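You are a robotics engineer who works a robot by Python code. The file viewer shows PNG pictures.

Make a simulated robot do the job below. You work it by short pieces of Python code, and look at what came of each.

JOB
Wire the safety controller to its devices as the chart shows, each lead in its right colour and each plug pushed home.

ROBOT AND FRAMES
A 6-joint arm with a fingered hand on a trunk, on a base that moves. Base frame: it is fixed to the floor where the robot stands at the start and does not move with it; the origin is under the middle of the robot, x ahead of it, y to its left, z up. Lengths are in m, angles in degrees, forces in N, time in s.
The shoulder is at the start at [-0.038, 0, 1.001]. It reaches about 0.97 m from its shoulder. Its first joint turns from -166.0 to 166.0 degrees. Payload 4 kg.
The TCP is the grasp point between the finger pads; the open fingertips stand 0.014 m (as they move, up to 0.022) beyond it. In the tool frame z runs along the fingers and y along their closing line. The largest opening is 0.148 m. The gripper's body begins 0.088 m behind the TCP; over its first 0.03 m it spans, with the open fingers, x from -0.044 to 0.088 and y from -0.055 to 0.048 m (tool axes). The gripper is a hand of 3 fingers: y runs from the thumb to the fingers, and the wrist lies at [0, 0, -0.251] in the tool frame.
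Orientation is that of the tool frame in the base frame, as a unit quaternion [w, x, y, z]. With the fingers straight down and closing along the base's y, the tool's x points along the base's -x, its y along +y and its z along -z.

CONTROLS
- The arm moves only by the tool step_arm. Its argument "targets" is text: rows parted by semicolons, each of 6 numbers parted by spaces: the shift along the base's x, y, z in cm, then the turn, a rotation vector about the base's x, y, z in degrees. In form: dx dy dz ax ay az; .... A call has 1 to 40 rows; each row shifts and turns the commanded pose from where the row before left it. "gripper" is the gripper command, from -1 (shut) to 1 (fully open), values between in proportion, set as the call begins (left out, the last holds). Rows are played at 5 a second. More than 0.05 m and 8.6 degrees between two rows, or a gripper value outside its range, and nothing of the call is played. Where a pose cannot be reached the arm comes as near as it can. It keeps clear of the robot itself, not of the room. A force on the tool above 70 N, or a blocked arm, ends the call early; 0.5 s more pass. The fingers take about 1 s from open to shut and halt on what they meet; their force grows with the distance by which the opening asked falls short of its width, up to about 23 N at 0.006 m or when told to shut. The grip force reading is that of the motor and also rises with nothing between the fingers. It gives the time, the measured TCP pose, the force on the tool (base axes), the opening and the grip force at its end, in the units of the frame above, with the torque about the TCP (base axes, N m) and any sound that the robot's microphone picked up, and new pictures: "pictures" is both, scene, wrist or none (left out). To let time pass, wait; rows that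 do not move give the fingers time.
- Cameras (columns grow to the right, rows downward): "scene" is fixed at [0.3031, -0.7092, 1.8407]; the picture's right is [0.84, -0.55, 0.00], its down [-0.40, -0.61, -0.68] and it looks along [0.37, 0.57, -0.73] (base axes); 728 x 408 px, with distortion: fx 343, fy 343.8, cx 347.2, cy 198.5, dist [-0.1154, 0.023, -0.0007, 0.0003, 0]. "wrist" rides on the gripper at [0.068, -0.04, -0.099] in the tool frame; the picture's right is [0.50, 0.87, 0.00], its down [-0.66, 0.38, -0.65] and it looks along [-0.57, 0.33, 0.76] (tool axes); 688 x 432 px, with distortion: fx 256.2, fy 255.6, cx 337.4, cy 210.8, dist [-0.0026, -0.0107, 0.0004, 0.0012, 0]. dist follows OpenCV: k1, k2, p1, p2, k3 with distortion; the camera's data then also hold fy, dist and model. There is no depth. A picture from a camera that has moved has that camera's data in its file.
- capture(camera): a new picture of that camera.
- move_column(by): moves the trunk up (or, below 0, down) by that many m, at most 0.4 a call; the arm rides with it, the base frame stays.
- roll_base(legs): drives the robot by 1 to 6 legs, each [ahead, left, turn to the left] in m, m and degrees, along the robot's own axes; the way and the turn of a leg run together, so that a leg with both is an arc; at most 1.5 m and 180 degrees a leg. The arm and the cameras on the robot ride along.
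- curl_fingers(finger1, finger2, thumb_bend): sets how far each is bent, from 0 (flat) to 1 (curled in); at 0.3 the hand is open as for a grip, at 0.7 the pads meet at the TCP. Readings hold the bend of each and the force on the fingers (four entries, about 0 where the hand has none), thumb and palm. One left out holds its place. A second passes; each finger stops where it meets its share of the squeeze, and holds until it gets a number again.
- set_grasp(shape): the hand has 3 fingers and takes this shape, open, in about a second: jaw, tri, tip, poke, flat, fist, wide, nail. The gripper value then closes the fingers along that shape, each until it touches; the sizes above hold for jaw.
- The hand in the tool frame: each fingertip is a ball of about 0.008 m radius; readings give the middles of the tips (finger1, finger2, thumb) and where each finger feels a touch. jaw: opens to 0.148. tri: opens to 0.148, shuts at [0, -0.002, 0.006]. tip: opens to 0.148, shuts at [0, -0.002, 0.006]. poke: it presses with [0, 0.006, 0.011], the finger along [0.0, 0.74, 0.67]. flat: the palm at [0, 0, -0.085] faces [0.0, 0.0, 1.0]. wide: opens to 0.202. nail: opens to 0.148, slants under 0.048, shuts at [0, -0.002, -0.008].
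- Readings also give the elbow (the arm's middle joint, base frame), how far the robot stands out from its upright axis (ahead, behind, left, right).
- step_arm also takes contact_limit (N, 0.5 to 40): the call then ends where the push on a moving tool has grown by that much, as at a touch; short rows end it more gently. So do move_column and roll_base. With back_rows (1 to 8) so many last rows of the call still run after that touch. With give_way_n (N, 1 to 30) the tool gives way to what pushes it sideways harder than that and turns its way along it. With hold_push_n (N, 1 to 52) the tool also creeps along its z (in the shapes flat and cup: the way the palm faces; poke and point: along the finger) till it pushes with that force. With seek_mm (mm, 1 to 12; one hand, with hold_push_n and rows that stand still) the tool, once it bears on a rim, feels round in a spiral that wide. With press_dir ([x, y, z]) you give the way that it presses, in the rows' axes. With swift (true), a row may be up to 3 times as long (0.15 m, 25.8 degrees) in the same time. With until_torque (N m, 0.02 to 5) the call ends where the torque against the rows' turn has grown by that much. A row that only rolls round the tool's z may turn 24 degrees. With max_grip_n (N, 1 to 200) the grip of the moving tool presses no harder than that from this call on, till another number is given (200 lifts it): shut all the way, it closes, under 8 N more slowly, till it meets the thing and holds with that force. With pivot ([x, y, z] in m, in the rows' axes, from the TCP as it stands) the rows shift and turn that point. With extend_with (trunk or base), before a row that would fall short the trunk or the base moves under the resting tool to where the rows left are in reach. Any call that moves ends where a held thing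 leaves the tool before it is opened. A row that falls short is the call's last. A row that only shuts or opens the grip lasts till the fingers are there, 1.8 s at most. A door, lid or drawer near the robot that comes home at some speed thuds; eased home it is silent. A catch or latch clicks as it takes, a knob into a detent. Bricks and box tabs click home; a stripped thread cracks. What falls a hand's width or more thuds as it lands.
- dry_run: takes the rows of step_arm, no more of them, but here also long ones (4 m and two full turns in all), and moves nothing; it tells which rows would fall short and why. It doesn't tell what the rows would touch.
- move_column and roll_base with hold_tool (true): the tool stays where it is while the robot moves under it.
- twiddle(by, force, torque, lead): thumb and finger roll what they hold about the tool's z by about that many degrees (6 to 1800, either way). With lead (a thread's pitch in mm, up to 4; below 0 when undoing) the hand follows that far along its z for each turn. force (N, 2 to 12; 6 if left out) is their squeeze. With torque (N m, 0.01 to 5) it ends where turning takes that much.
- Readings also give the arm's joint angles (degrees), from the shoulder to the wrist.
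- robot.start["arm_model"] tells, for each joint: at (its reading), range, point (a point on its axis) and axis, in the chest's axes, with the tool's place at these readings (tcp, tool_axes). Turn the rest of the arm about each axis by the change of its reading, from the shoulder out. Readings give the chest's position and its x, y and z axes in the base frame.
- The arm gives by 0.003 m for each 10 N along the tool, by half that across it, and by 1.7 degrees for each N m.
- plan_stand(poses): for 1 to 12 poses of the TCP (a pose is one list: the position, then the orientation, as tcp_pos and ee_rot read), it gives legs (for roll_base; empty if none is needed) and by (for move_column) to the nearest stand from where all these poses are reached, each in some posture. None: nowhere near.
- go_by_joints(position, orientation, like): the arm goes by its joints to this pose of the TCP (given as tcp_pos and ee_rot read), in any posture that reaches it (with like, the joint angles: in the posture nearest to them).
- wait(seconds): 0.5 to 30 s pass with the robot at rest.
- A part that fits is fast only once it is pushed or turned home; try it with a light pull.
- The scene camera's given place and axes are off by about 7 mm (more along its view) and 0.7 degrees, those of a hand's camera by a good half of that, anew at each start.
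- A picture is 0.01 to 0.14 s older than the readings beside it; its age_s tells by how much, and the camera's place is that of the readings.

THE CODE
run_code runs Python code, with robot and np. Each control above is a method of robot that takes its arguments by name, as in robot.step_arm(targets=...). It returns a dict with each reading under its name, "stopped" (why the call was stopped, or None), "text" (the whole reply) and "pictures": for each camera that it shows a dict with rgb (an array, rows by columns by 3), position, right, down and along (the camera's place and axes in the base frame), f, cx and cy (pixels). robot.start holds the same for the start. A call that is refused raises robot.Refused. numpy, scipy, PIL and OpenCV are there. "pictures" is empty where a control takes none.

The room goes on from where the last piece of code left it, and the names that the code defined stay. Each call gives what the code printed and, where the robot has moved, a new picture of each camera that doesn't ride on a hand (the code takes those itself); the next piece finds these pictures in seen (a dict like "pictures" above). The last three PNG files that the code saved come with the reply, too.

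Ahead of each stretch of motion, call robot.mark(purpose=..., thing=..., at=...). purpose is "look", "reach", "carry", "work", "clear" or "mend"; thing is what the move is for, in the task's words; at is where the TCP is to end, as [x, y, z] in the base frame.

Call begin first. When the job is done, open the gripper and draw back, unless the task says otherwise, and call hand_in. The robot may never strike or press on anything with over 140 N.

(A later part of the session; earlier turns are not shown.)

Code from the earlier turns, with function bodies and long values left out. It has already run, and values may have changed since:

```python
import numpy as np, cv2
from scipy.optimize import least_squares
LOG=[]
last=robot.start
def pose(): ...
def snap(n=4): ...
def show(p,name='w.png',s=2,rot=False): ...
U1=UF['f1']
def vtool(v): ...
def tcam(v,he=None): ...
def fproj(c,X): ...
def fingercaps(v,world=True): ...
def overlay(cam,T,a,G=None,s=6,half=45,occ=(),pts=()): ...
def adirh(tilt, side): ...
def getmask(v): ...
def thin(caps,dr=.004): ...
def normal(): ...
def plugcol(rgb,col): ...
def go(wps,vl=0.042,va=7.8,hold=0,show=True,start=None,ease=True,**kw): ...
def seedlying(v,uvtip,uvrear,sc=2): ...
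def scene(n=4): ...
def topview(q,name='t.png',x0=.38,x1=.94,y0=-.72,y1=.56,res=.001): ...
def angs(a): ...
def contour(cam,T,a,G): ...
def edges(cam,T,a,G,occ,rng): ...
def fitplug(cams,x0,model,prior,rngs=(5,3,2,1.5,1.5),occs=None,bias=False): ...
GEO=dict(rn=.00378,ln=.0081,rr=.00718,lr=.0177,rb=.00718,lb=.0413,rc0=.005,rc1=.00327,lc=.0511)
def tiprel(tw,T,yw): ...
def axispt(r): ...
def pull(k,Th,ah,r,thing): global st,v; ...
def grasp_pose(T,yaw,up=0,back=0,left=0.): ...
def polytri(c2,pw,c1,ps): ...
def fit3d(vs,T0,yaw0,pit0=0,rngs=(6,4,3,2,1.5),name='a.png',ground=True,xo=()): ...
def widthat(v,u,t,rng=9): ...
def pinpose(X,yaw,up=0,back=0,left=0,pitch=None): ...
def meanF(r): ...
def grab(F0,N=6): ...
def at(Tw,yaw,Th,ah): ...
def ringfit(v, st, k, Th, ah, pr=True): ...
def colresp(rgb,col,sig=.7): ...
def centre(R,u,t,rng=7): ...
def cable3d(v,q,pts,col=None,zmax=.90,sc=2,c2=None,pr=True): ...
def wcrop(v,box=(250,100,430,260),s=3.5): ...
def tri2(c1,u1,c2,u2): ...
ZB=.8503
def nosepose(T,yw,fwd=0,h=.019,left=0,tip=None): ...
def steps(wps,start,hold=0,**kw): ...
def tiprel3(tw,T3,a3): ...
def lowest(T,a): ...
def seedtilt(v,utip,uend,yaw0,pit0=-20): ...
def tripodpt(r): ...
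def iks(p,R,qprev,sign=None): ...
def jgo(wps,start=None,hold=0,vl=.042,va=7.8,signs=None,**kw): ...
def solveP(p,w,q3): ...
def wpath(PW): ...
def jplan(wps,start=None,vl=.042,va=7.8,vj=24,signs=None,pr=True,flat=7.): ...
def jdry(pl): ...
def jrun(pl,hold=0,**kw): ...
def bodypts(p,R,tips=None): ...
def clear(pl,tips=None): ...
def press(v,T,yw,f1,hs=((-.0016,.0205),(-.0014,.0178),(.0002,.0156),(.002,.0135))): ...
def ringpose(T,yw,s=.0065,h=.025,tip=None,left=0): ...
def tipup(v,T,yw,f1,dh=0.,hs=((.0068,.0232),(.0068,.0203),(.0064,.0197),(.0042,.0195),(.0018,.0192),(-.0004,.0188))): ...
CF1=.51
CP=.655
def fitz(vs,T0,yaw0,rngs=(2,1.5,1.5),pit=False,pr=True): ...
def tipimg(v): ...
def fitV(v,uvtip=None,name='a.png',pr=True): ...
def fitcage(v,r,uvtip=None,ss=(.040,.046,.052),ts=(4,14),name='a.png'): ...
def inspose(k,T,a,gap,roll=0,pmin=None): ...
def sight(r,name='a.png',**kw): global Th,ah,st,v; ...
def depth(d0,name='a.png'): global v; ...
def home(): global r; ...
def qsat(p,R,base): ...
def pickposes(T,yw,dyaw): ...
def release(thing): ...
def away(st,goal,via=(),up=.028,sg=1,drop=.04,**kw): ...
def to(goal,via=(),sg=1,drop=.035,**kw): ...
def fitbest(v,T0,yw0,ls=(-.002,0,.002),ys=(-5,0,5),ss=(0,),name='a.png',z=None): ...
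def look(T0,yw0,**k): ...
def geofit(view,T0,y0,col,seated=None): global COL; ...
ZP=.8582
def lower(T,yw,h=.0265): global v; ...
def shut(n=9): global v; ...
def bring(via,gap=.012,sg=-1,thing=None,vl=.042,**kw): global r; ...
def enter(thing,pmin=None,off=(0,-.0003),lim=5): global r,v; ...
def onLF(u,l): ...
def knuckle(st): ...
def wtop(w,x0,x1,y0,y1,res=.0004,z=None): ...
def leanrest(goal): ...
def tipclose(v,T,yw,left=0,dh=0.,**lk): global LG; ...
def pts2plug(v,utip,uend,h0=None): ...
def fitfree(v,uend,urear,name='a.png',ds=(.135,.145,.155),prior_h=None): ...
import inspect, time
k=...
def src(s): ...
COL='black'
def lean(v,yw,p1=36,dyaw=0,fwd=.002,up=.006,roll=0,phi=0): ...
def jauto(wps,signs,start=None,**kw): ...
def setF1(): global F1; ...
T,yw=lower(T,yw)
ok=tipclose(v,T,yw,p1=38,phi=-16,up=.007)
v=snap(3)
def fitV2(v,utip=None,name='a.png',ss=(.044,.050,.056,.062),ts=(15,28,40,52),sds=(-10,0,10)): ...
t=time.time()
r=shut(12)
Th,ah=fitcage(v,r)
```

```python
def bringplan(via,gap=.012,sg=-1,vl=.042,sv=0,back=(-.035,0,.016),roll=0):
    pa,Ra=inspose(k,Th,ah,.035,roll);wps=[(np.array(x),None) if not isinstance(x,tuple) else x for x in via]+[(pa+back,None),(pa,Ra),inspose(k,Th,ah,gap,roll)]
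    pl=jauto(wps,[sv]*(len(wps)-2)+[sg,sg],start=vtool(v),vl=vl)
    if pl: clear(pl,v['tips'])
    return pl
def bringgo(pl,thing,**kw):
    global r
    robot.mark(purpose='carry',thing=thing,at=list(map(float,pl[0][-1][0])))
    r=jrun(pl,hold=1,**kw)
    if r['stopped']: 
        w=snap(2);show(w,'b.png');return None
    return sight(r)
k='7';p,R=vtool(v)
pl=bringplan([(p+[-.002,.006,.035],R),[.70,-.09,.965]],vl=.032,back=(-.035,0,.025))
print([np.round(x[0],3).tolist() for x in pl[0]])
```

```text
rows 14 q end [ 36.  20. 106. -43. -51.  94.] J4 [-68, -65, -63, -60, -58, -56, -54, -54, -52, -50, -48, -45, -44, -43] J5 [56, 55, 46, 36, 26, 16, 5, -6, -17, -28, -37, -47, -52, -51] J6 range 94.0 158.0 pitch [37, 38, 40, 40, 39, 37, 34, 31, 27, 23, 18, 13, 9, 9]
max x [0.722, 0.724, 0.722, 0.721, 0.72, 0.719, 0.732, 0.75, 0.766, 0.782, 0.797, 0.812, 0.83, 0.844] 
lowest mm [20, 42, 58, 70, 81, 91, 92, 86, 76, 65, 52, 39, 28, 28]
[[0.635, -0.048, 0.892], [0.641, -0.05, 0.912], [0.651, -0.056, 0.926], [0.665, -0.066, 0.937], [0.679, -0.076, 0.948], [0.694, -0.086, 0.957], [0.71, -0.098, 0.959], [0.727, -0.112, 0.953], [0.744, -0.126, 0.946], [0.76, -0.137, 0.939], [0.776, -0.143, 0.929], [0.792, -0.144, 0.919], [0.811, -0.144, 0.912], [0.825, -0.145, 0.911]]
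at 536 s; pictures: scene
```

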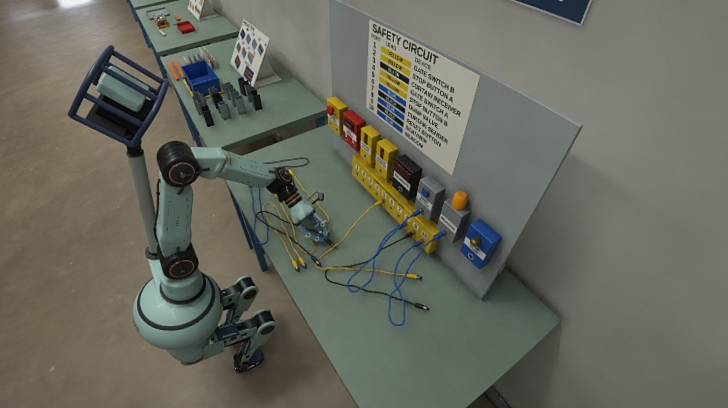

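```python
e=bringgo(pl,'black lead to port 7')
```

```text
moved | t 539.5 None err mm 1.5 deg 0.2 q [36.0, 20.3, 0.0, 106.1, -43.2, -50.4, 93.9] F [-0.4, -0.5, -0.1] ff [6.3, 0.0, 0.0, 0.1, 0.0, 0.0] []
tip tool [0.011  0.0047 0.059 ] uv [342.7 139.5] tilt 6.8 side 1.7 s 0.0534 pinch-axis l 0.3 h 0.9 sc 50.2 59 bias [-0.07]
holes ['6', '7', 'scanner'] shift [-1.2 -0.2 -0.5] [-0.01  0.01 -0.01] maxres 1.2
nose rel. hole: in -12.4 left 0.7 up -2.7 mm; axis left -1.5 up -2.8 deg
ring shift mm [0.15 0.08 0.05] pts [48, 38] score 230
nose rel. hole: in -12.4 left 0.6 up -2.8 mm; axis left -1.5 up -2.8 deg
at 540 s; pictures: scene, b.png, a.png
```

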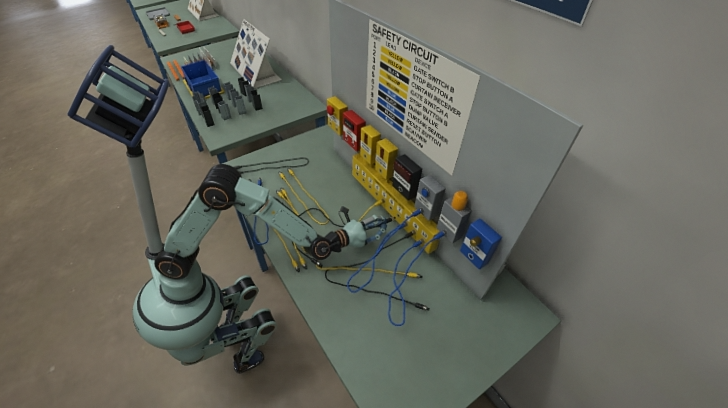

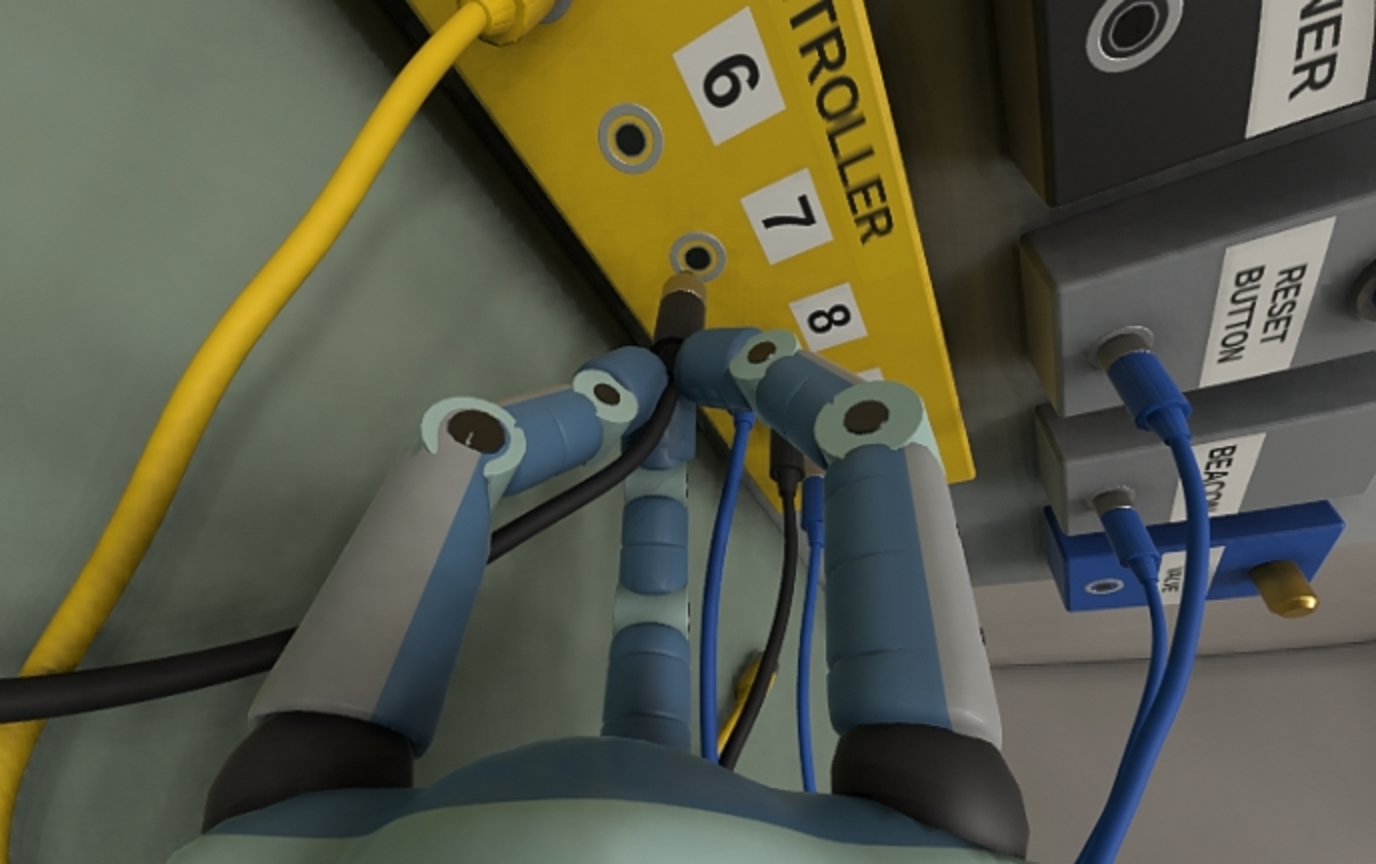

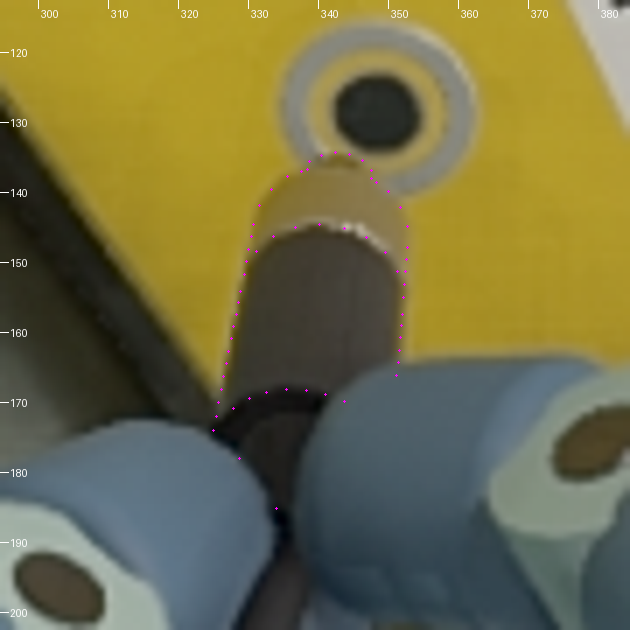

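```python
x_=enter('black plug into port 7',pmin=8.5)
```

```text
push 1 | t 542.3 stop True F [-1.3, -0.7, 0.3] ff [6.7, 0.1, 0.0, 0.0, 0.0, 0.0] []
holes ['6', 'scanner'] shift [-1.2 -0.9 -0. ] [ 0.01 -0.01 -0.  ] maxres 1.2
nose rel. hole: in 4.1 left -0.4 up 0.1 mm; axis left 0.1 up -1.8 deg
in socket: depth 3.1 left -0.3 up -0.1 mm, axis left -0.4 up -2.8, sc 41.5 n 51
   f1 s 53.6 left 0.1 up 9.5  to face 50.0
   f2 s 53.3 left -3.6 up -6.8  to face 50.5
   th s 53.3 left 2.2 up -8.1  to face 50.5
at 543 s; pictures: scene, a.png
```

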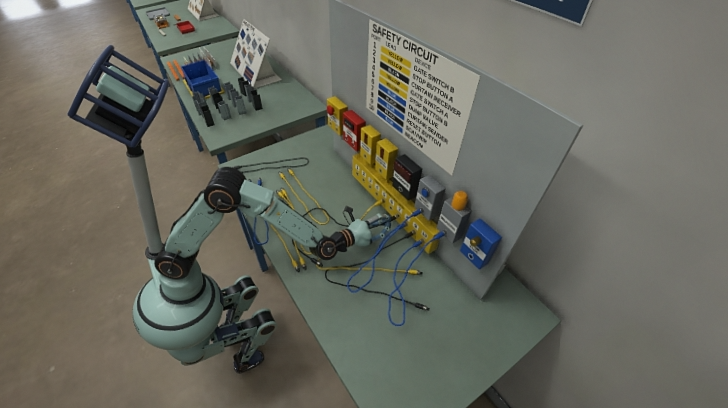

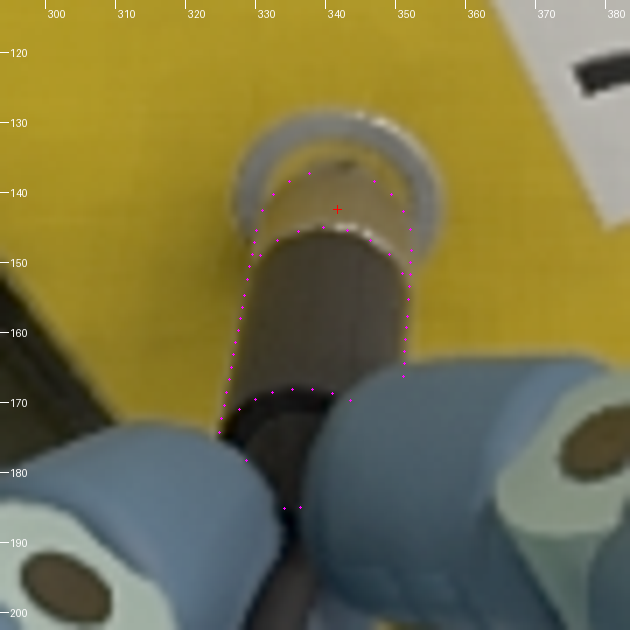

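```python
ok=home();q=scene();topview(q,'t.png')
```

```text
push 2 | t 544.5 stop False F [-11.6, -0.3, -0.5] ff [8.5, 0.1, 0.0, 0.0, 0.0, 0.0] ['heard: snap']
pull -8.9 mm [2.6, 0.4, -0.5] [6.5, 0.1, 0.0, 0.0, 0.1, 0.0]
holes ['6', 'scanner'] shift [-0.7 -0.6  0.4] [-0.02 -0.   -0.  ] maxres 0.7
nose rel. hole: in 9.8 left -0.6 up -0.5 mm; axis left 0.1 up -1.8 deg
in socket: depth 9.6 left -0.5 up 0.0 mm, axis left -0.5 up -1.7, sc 38.5 n 49
   f1 s 54.1 left 0.1 up 10.0  to face 44.2
   f2 s 54.2 left -3.6 up -6.3  to face 44.8
   th s 53.3 left 2.4 up -7.9  to face 43.9
HOLDS
at 546 s; pictures: scene, a.png, t.png
```

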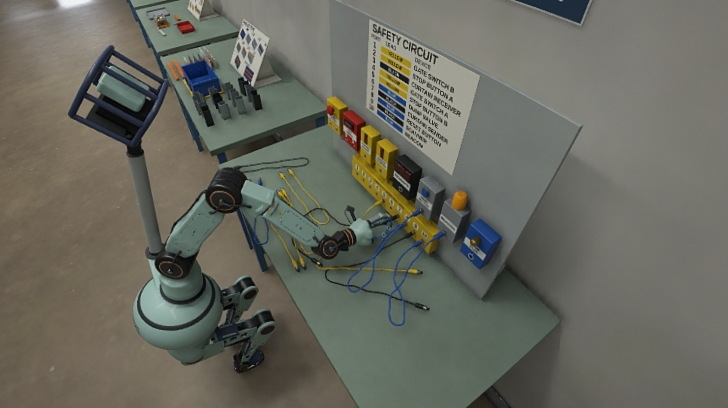

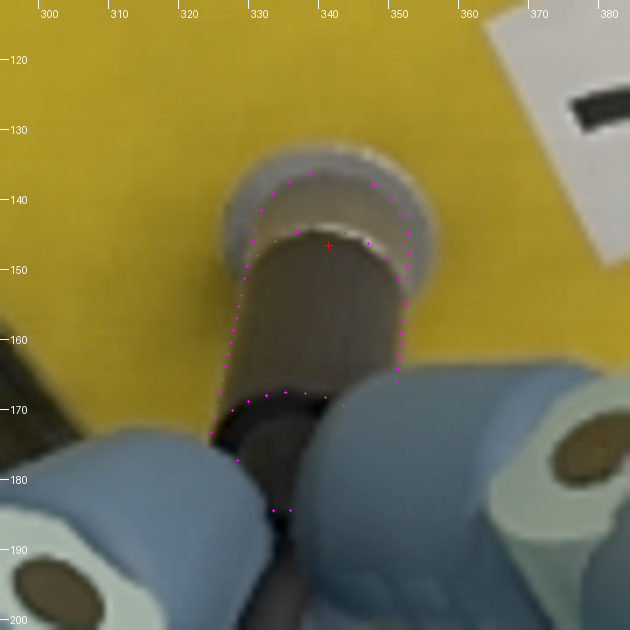

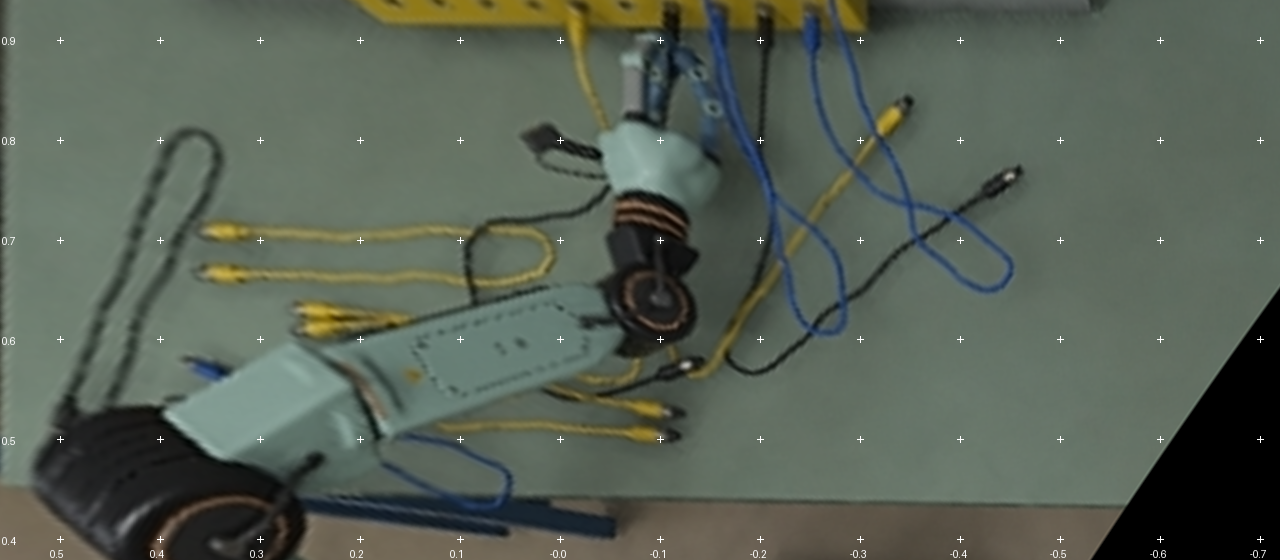

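```python
def pickq(T,yw,base,p1=38,phi=0,dyaw=0):
    g=ringpose(np.r_[T[:2],ZP],yw,.0014,.0165);e=lean(g,yw,p1,dyaw=dyaw,phi=phi,up=.007)[0][-1]
    return [x for x in qsat(*g,base) if x[4]>0],qsat(*e,base)
for base in((.195,.149),(.21,.32),(.21,.0)):
    print('base',base)
    for nm,T_,y_,ops in(('Y2',(.528,-.125),-92,((38,-16),(42,-20))),('K2b',(.577,-.137),-75,((38,-16),)),('Y4',(.711,.363),89,((36,0),)),('Y3',(.628,.27),85,((36,0),)),('B2',(.58,.377),70,((36,0),)),('K3',(.495,.502),165,((38,0),(40,15),(40,-15)))):
        for p1,phi in ops: print('  ',nm,p1,phi,*pickq(T_,y_,base,p1,phi))
```

```text
base (0.195, 0.149)
   Y2 38 -16 [[36, -4, 110, 5, 60, 115]] [[5, 0, 120, -56, 71, 171], [5, 0, 120, 124, -71, -9]]
   Y2 42 -20 [[36, -4, 110, 5, 60, 115]] [[6, 1, 116, -51, 73, 164], [6, 1, 116, 129, -73, -16]]
   K2b 38 -16 [[35, 1, 104, 6, 60, 99]] [[6, -3, 124, -66, 59, 166], [6, -3, 124, 114, -59, -15]]
   Y4 36 0 [[-18, 16, 79, 0, 70, -12]] [[5, 17, 93, 58, 74, -60], [5, 17, 93, -122, -74, 120]]
   Y3 36 0 [[-8, 0, 103, 3, 63, -18]] [[19, 7, 111, 58, 78, -72], [19, 7, 111, -122, -78, 108]]
   B2 36 0 [[-28, -4, 109, -4, 59, 19]] [[2, -11, 135, 75, 53, -67], [2, -11, 135, -105, -53, 113]]
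   K3 38 0 [[-47, 12, 90, -6, 70, -57]] [[-30, 33, 65, 29, 107, -75], [-30, 33, 65, -151, -107, 105]]
   K3 40 15 [[-47, 12, 90, -6, 70, -57]] []
   K3 40 -15 [[-47, 12, 90, -6, 70, -57]] [[-27, 28, 75, 34, 98, -90], [-27, 28, 75, -146, -97, 90]]
base (0.21, 0.32)
   Y2 38 -16 [[54, 13, 90, 9, 65, 96]] [[30, 6, 113, -62, 52, 158], [30, 6, 113, 118, -52, -22]]
   Y2 42 -20 [[54, 13, 90, 9, 65, 96]] [[31, 8, 109, -56, 56, 149], [31, 8, 109, 124, -56, -31]]
   K2b 38 -16 [[52, 18, 83, 10, 67, 80]] [[33, 4, 117, -73, 37, 154], [33, 4, 117, 107, -37, -26]]
   Y4 36 0 [[3, 10, 88, 6, 69, -34]] [[24, 22, 87, 53, 90, -70], [24, 22, 87, -127, -90, 110]]
   Y3 36 0 [[18, 0, 103, 10, 65, -47]] [[39, 17, 97, 49, 95, -81], [39, 17, 97, -131, -95, 99]]
   B2 36 0 [[1, -12, 118, 6, 59, -14]] [[35, -4, 129, 61, 78, -79], [35, -4, 129, -119, -78, 101]]
   K3 38 0 [[-28, -5, 111, -4, 65, -75]] [[-13, 20, 87, 20, 106, -93], [-13, 20, 87, -160, -106, 87]]
   K3 40 15 [[-28, -5, 111, -4, 65, -75]] [[-18, 23, 83, 14, 110, -80]]
   K3 40 -15 [[-28, -5, 111, -4, 65, -75]] [[-9, 17, 92, 27, 101, -107], [-9, 17, 92, -153, -101, 73]]
base (0.21, 0.0)
   Y2 38 -16 [[12, -15, 122, -2, 59, 141]] [[-19, 1, 119, 134, -87, 5]]
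   Y2 42 -20 [[12, -15, 122, -2, 59, 141]] [[-17, 2, 117, 138, -87, -2]]
   K2b 38 -16 [[13, -11, 116, -1, 59, 123]] [[-19, -2, 124, 123, -78, -3]]
   Y4 36 0 [[-33, 25, 67, -4, 74, 4]] [[-13, 17, 94, 61, 59, -52], [-13, 17, 94, -119, -59, 128]]
   Y3 36 0 [[-29, 5, 97, -3, 63, 5]] [[-3, 2, 117, 66, 61, -64], [-3, 2, 117, -114, -61, 116]]
   B2 36 0 [[-46, 8, 96, -9, 62, 39]] [[-28, -7, 132, 90, 29, -63], [-28, -7, 132, -90, -29, 117]]
   K3 38 0 [[-58, 31, 63, -7, 80, -46]] [[-42, 53, 31, 36, 113, -55], [-42, 53, 31, -144, -113, 125]]
   K3 40 15 [[-58, 31, 63, -7, 80, -46]] []
   K3 40 -15 [[-58, 31, 63, -7, 80, -46]] [[-40, 41, 52, 38, 97, -74], [-40, 41, 52, -142, -97, 106]]
at 546 s; pictures: none, as the robot has not moved
```

```python
def awayplan(goal,via=(),up=.028,sg=1,drop=.04,back=.055,st=None,**kw):
    p,R=st or pose();n=normal()
    wps=[(p+[0,0,up]-n*.006,R),(p+[0,0,up+.022]-n*back,None)]+[(np.array(x),None) if not isinstance(x,tuple) else x for x in via]+([(goal[0]+[0,0,drop],None)] if drop else [])+[goal]
    pl=jauto(wps,[0]*(len(wps)-1)+[sg],start=(p,R),**kw)
    if pl: clear(pl);print([np.round(x[0],3).tolist() for x in pl[0]])
    return pl
COL='yellow';T0=np.array([.528,-.125,ZP]);yw0=-96
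goal=ringpose(T0,yw0,s=.009,h=.045)
pl=awayplan(goal,via=[[.68,-.12,.99]])
print(CF1,CP)
```

```text
rows 18 q end [ 35.  -5. 107.   4.  65. 120.] J4 [-47, -44, -40, -35, -30, -27, -26, -26, -26, -23, -18, -14, -10, -7, -3, 0, 3, 4] J5 [-49, -43, -36, -28, -20, -12, -3, 5, 13, 20, 27, 34, 40, 46, 52, 57, 62, 65] J6 range 99.0 120.0 pitch [8, 11, 14, 17, 20, 24, 28, 32, 37, 42, 47, 53, 58, 64, 70, 76, 82, 85]
max x [0.867, 0.85, 0.829, 0.806, 0.781, 0.755, 0.728, 0.702, 0.678, 0.667, 0.657, 0.646, 0.636, 0.626, 0.62, 0.622, 0.628, 0.63] 
lowest mm [45, 62, 74, 83, 91, 99, 107, 109, 104, 96, 89, 82, 76, 70, 62, 51, 37, 30]
[[0.844, -0.146, 0.929], [0.825, -0.145, 0.946], [0.803, -0.144, 0.957], [0.779, -0.141, 0.965], [0.753, -0.136, 0.972], [0.727, -0.13, 0.978], [0.701, -0.125, 0.984], [0.676, -0.118, 0.985], [0.653, -0.111, 0.98], [0.631, -0.104, 0.973], [0.61, -0.097, 0.965], [0.59, -0.09, 0.958], [0.57, -0.084, 0.951], [0.552, -0.078, 0.944], [0.539, -0.073, 0.935], [0.534, -0.072, 0.922], [0.534, -0.071, 0.906], [0.534, -0.071, 0.898]]
0.51 0.655
at 546 s; pictures: scene
```

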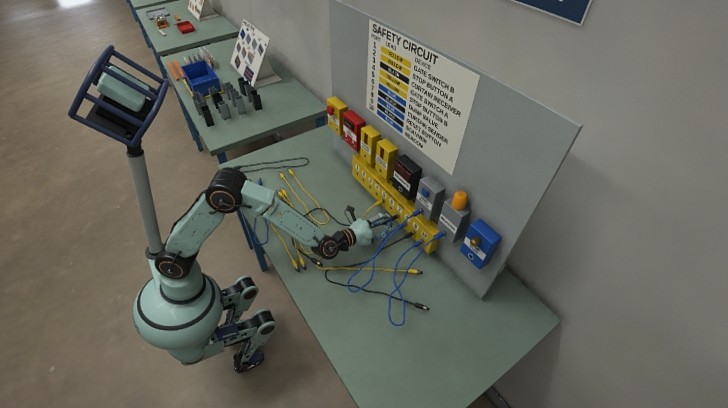

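```python
def nextpick(pl,thing,was,T0,yw0,rad=.012,dy=12):
    global v,T,yw,r,q
    release(was);robot.mark(purpose='reach',thing=thing,at=list(map(float,pl[0][-1][0])))
    r=jrun(pl,hold=1)
    if r['stopped'] or jgo.ang>3: v=snap(2);show(v,'b.png');return False
    setF1();v,T,yw=look(T0,yw0,rad=rad,dy=dy);q=scene();topview(q,'t.png');return True
nextpick(pl,'yellow lead','black plug in port 7',T0,yw0,rad=.01)
```

```text
opened [0.54, 0.65, 0.65] [-0.4, 0.4, 0.2] [0.0, 0.0, 0.1, 0.1, 0.1, 0.1]
moved | t 551.4 None err mm 2.1 deg 0.4 q [34.9, -5.2, 0.0, 107.1, 3.9, 64.7, 120.5] F [0.6, -0.1, 0.3] ff [0.0, 0.0, 0.1, 0.0, 0.0, 0.0] []
seek score 0.61 [ 0.529  -0.12    0.8582] -100.0
plug tip [ 0.5278 -0.1201] yaw -99.2 78 78 sc [65, 65, 65, 65, 65, 50]
at 551 s; pictures: scene, a.png, b.png, t.png
```

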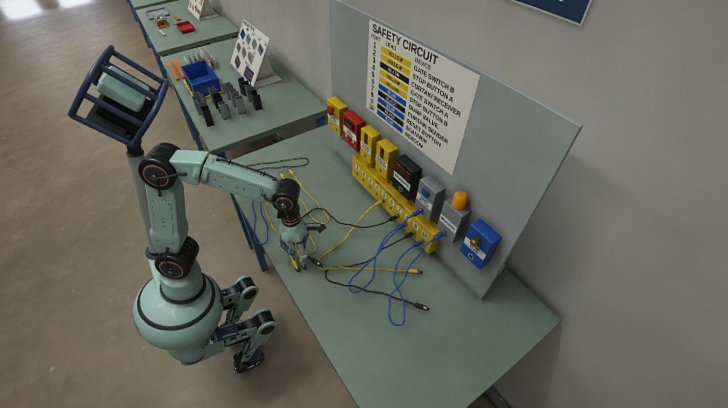

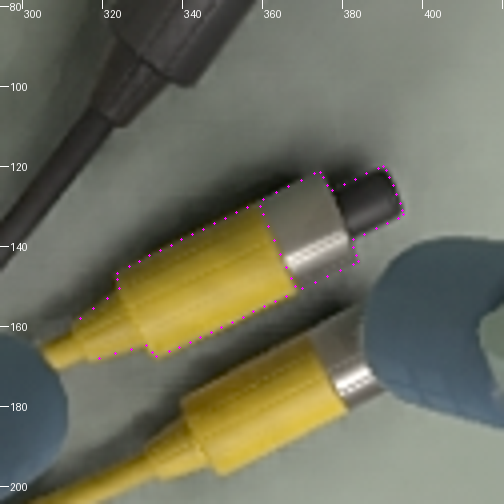

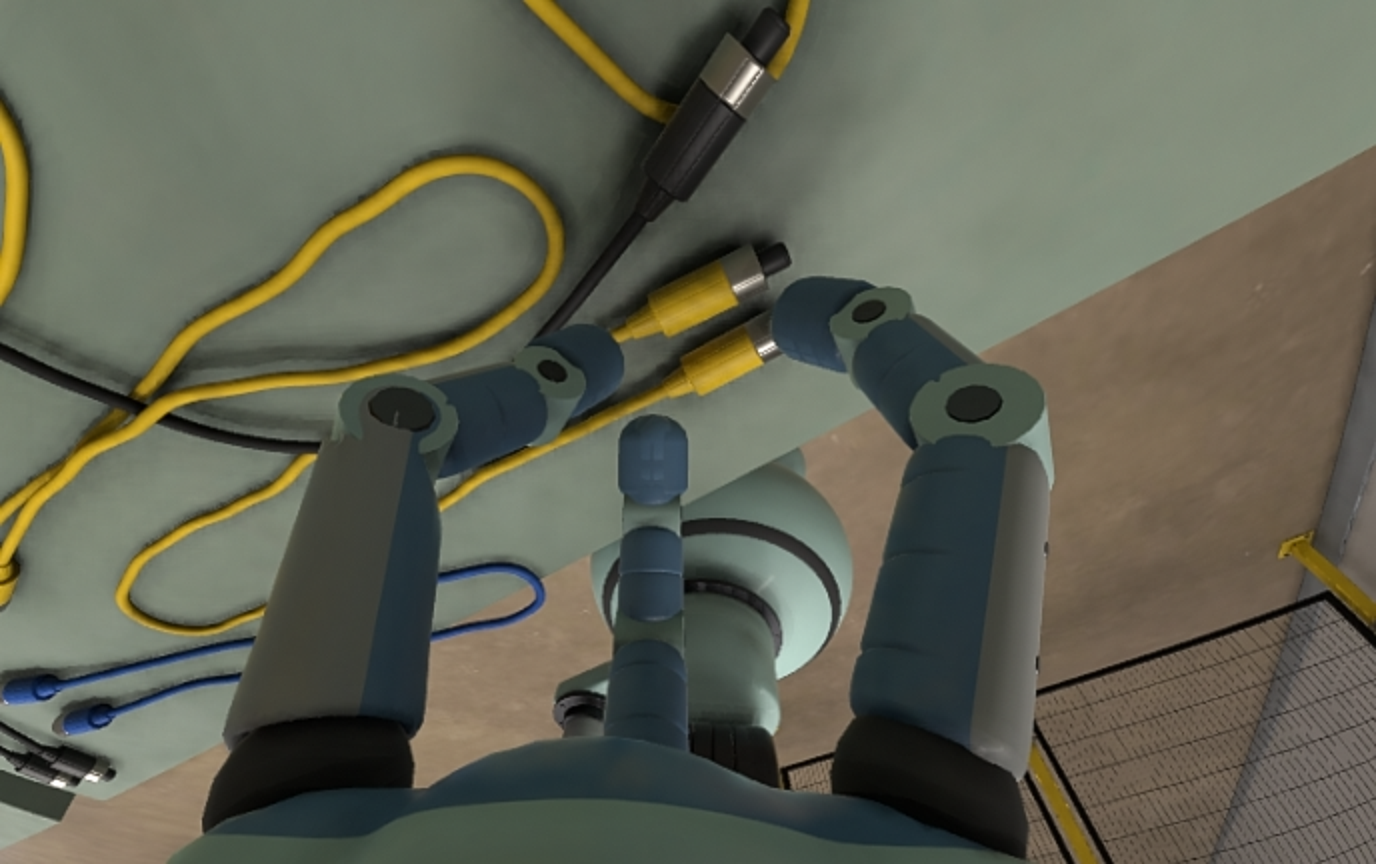

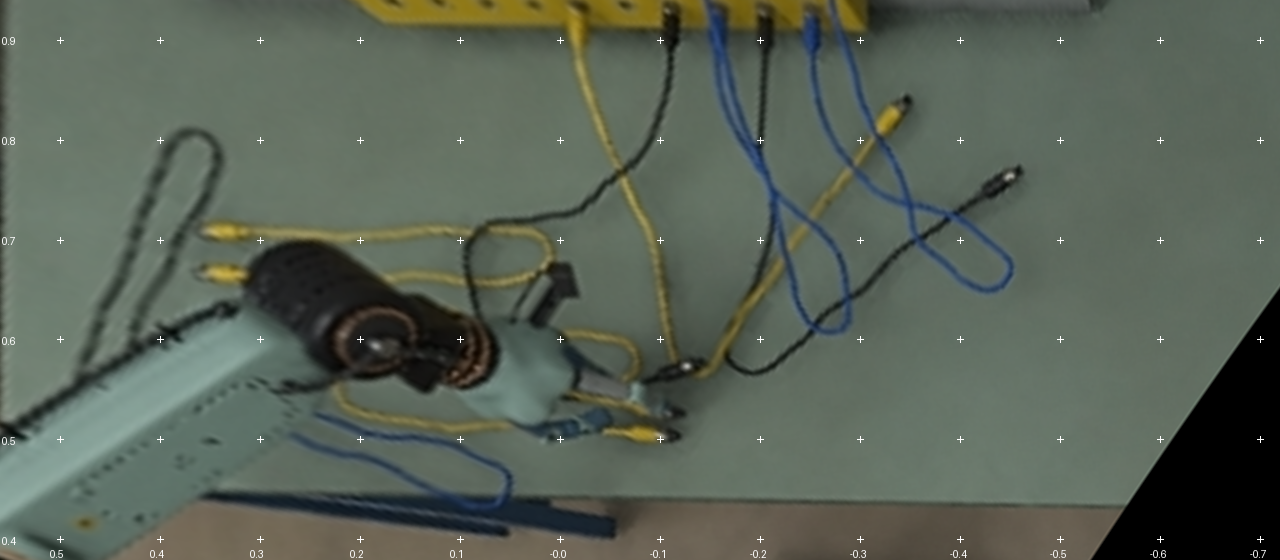

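```python
Tf,ywf=T.copy(),yw
wtop(v,.46,.66,-.17,.12,res=.00025,z=ZB+.007).save('b.png')
T2,yw2=seedlying(v,(800,335),(665,387));print(T2,yw2)
T2,yw2=fitbest(v,T2,yw2,ss=(-.003,0,.003))
```

```text
[ 0.50051752 -0.11090685  0.8582    ] -102.83787933583072
plug tip [ 0.5058 -0.1154] yaw -94.9 50 49 sc [44, 44, 44, 44, 44, 44]
at 551 s; pictures: b.png, a.png
```

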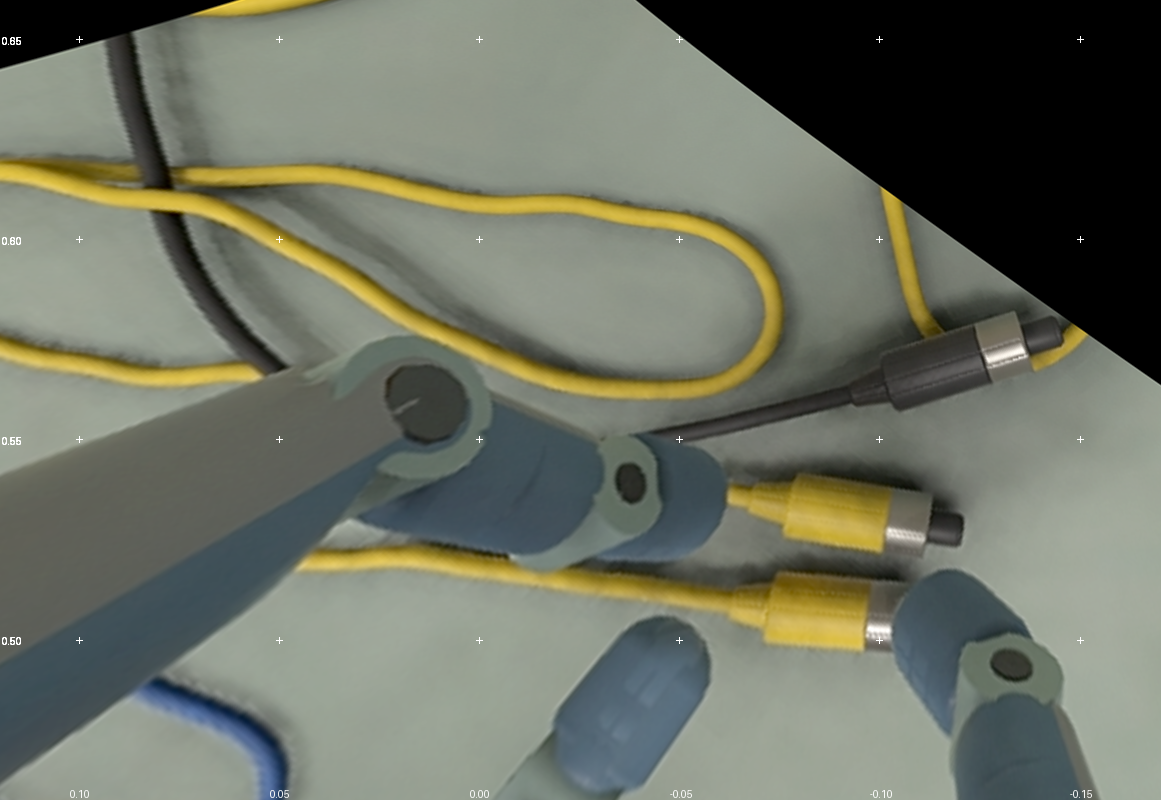

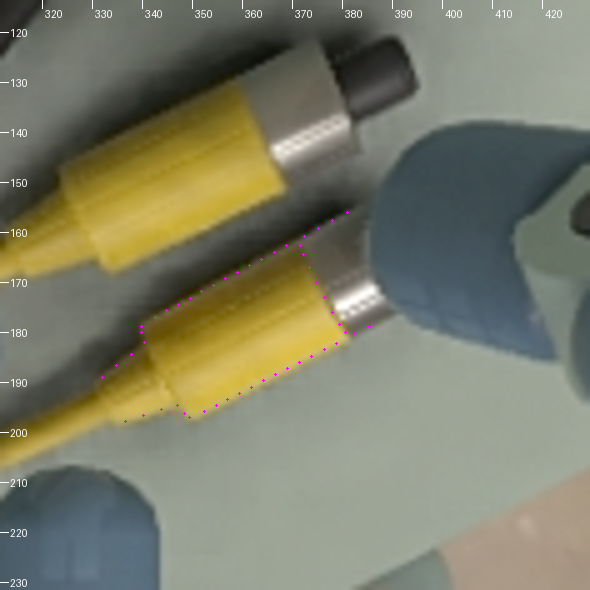

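```python
T,yw=T2,yw2
base=last['robot x, y, heading'][:2]
for p1,phi in((42,-20),(43,-22),(45,-18)): print(p1,phi,*pickq(T,yw,base,p1,phi))
g=ringpose(T,yw,s=.0091,h=.0265)
robot.mark(purpose='reach',thing='yellow lead',at=list(map(float,g[0])))
def lower2(T,yw,h=.0265):
    global v
    g=ringpose(T,yw,s=.0091,h=h);p,R=vtool(v);d=p-g[0]
    r=go([(g[0]+[d[0]*.25,d[1]*.25,min(.012,d[2]*.7)],g[1]),(g[0]+[0,0,.005],g[1]),g],vl=.013,va=4,start=(p,R),hold=1,show=False)
    v=snap(3);T,yw=fitbest(v,T,yw,ls=(-.001,.001),ys=(0,));pp,RR=vtool(v);tiprel(pp+v['tips']@RR.T,T,yw);fitz([v],T,yw);show(v,'b.png');return T,yw
T,yw=lower2(T,yw);setF1()
```

```text
42 -20 [[36, -7, 114, 5, 59, 117]] [[6, 0, 119, -49, 74, 166], [6, 0, 118, 131, -74, -14]]
43 -22 [[36, -7, 114, 5, 59, 117]] [[6, 1, 117, -48, 75, 164], [6, 1, 117, 132, -75, -17]]
45 -18 [[36, -7, 114, 5, 59, 117]] [[7, -1, 118, -47, 72, 165], [7, -1, 118, 133, -72, -16]]
plug tip [ 0.505  -0.1149] yaw -95.3 61 55 sc [44, 44]
f1 s 9.6 left 0.6 up 21.1
f2 s 60.6 left -15.6 up 16.6
th s 60.5 left 15.1 up 17.0
tip [ 0.505  -0.1149  0.8585] yaw -95.4 pitch -0.0 61 57 bias [0.39]
at 553 s; pictures: scene, a.png, b.png
```

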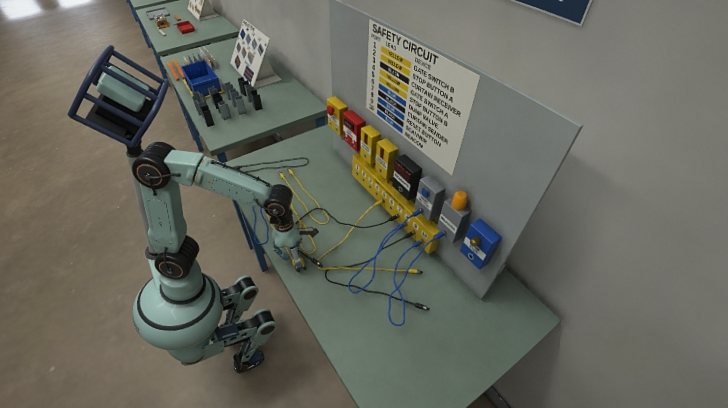

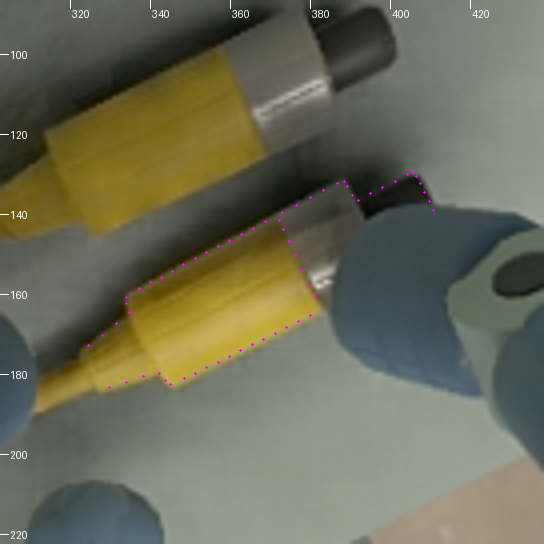

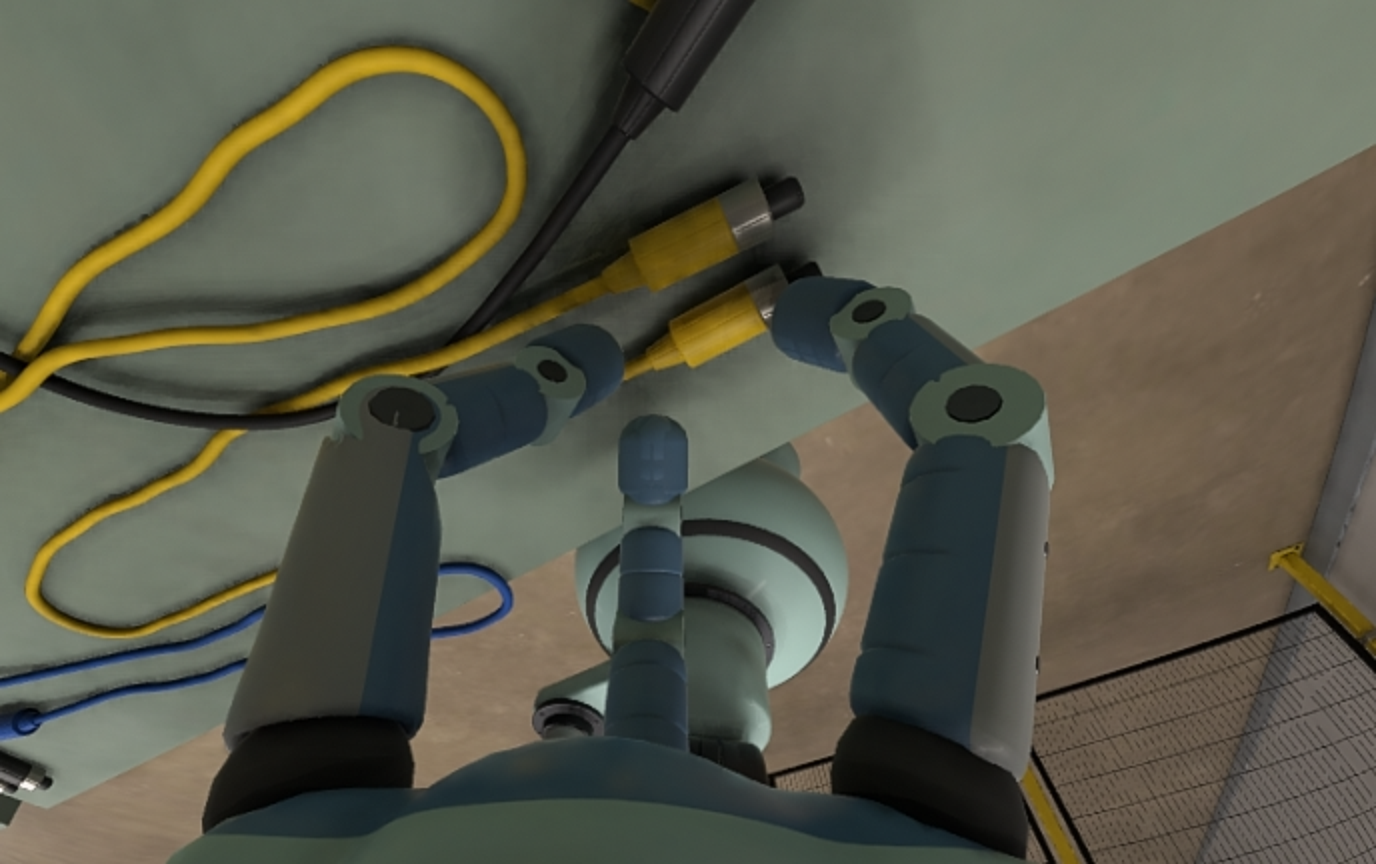

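```python
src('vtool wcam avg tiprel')
print(vtool(v)[0],pose()[0],ringpose(T,yw,s=.0091,h=.0265)[0])
w=snap(1);print(vtool(w)[0])
for l in LOG[-4:]: print(l.get('time'),l.get('tcp_pos'))
```

```text
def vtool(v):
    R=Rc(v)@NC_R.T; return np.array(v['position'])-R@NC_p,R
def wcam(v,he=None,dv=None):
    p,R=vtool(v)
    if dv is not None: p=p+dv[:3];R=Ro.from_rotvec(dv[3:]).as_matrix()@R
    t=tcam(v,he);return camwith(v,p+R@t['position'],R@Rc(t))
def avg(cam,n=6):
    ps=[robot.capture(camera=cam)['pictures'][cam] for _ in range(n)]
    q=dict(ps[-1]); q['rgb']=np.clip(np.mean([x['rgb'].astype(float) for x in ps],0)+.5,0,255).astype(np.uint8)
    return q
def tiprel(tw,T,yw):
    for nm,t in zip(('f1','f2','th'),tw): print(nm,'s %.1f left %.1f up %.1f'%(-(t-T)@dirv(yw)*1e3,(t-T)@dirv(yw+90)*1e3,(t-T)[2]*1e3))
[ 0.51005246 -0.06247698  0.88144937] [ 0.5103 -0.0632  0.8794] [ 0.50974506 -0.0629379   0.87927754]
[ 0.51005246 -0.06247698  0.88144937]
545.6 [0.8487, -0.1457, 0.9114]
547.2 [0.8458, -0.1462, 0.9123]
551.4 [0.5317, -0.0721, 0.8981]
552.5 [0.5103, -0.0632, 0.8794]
at 553 s; pictures: none, as the robot has not moved
```

```python
def tipseed(v):
    return None
ok=tipclose(v,T,yw,p1=42,phi=-21,up=.008);print(ok)
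v=snap(3);show(v,'b.png')
Tv,av,sv=fitV2(v,ss=(.046,.053,.06),ts=(18,30,42),sds=(-6,6))
```

```text
n 14 q end [  6.   1. 118. -49.  75. 165.] min [  6.  -8. 114. -49.  59. 117.] max [ 36.   1. 118.   5.  75. 165.] maxstep [5. 2. 1. 9. 3. 9.] err 0.000
dry: every row is in reach
moved | t 557.1 None err mm 3.1 deg 0.9 q [6.4, 0.6, 0.0, 117.2, -48.1, 75.0, 164.2] F [0.5, 0.0, -1.1] ff [0.0, 0.1, 0.0, 0.1, 0.0, 0.0] []
554.2 [8.7, 0.0, 0.1, 0.0, 0.1, 0.0] [-1.1, 0.2, 8.8] tip heights [19.7 14.3 14.9] f1 r 41.8 left -1.7
555.1 [8.7, 0.0, 0.1, 0.0, 0.0, 0.0] [-1.1, 1.4, 9.4] tip heights [19.5 14.4 16.5] f1 r 41.8 left -1.7
True
in V: s 45.9 left 1.5 above 12.1 tilt 41.2 side -0.3 low 23.6 world pitch -1 sc [70, 69, 68, 63, 43]
at 557 s; pictures: scene, b.png, a.png
```

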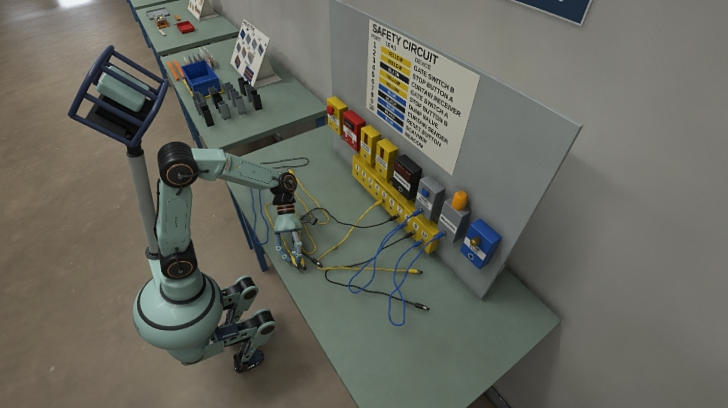

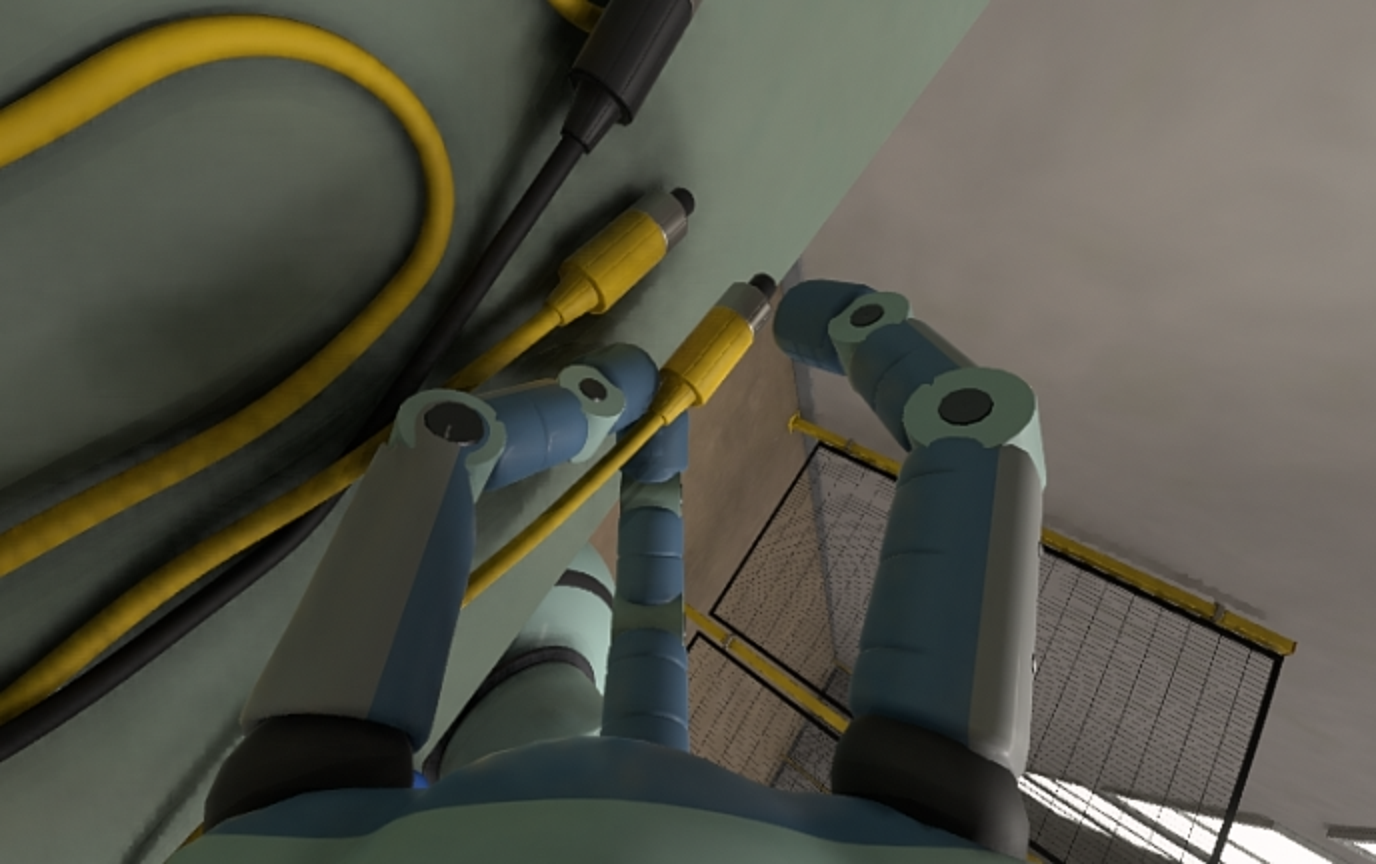

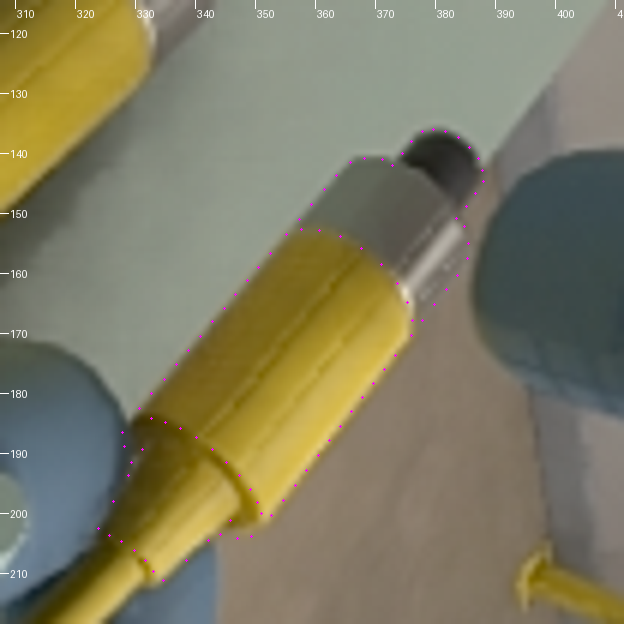

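```python
r=shut(12);Th,ah=fitcage(v,r);print(Th,angs(ah))
```

```text
559.6 [9.1, 0.0, 0.1, 0.1, 0.0, 0.1] [[0.0187, 0.0111, 0.0035], [-0.0028, 0.0035, 0.0056], [0.0002, -0.0036, 0.0057]] [0.3, -0.1, 0.5] 13.8
cage: tip [0.0214 0.0067 0.0453] tilt 18.4 side 4.7 s 41.8 off l -1.9 h 0.7 sc [(49, 42), (48, 41), (33, 43), (33, 45), (31, 50)]
[0.02144836 0.00671208 0.04526905] (np.float64(18.36022139409142), np.float64(4.715036878368709))
at 560 s; pictures: scene, b.png, a.png
```

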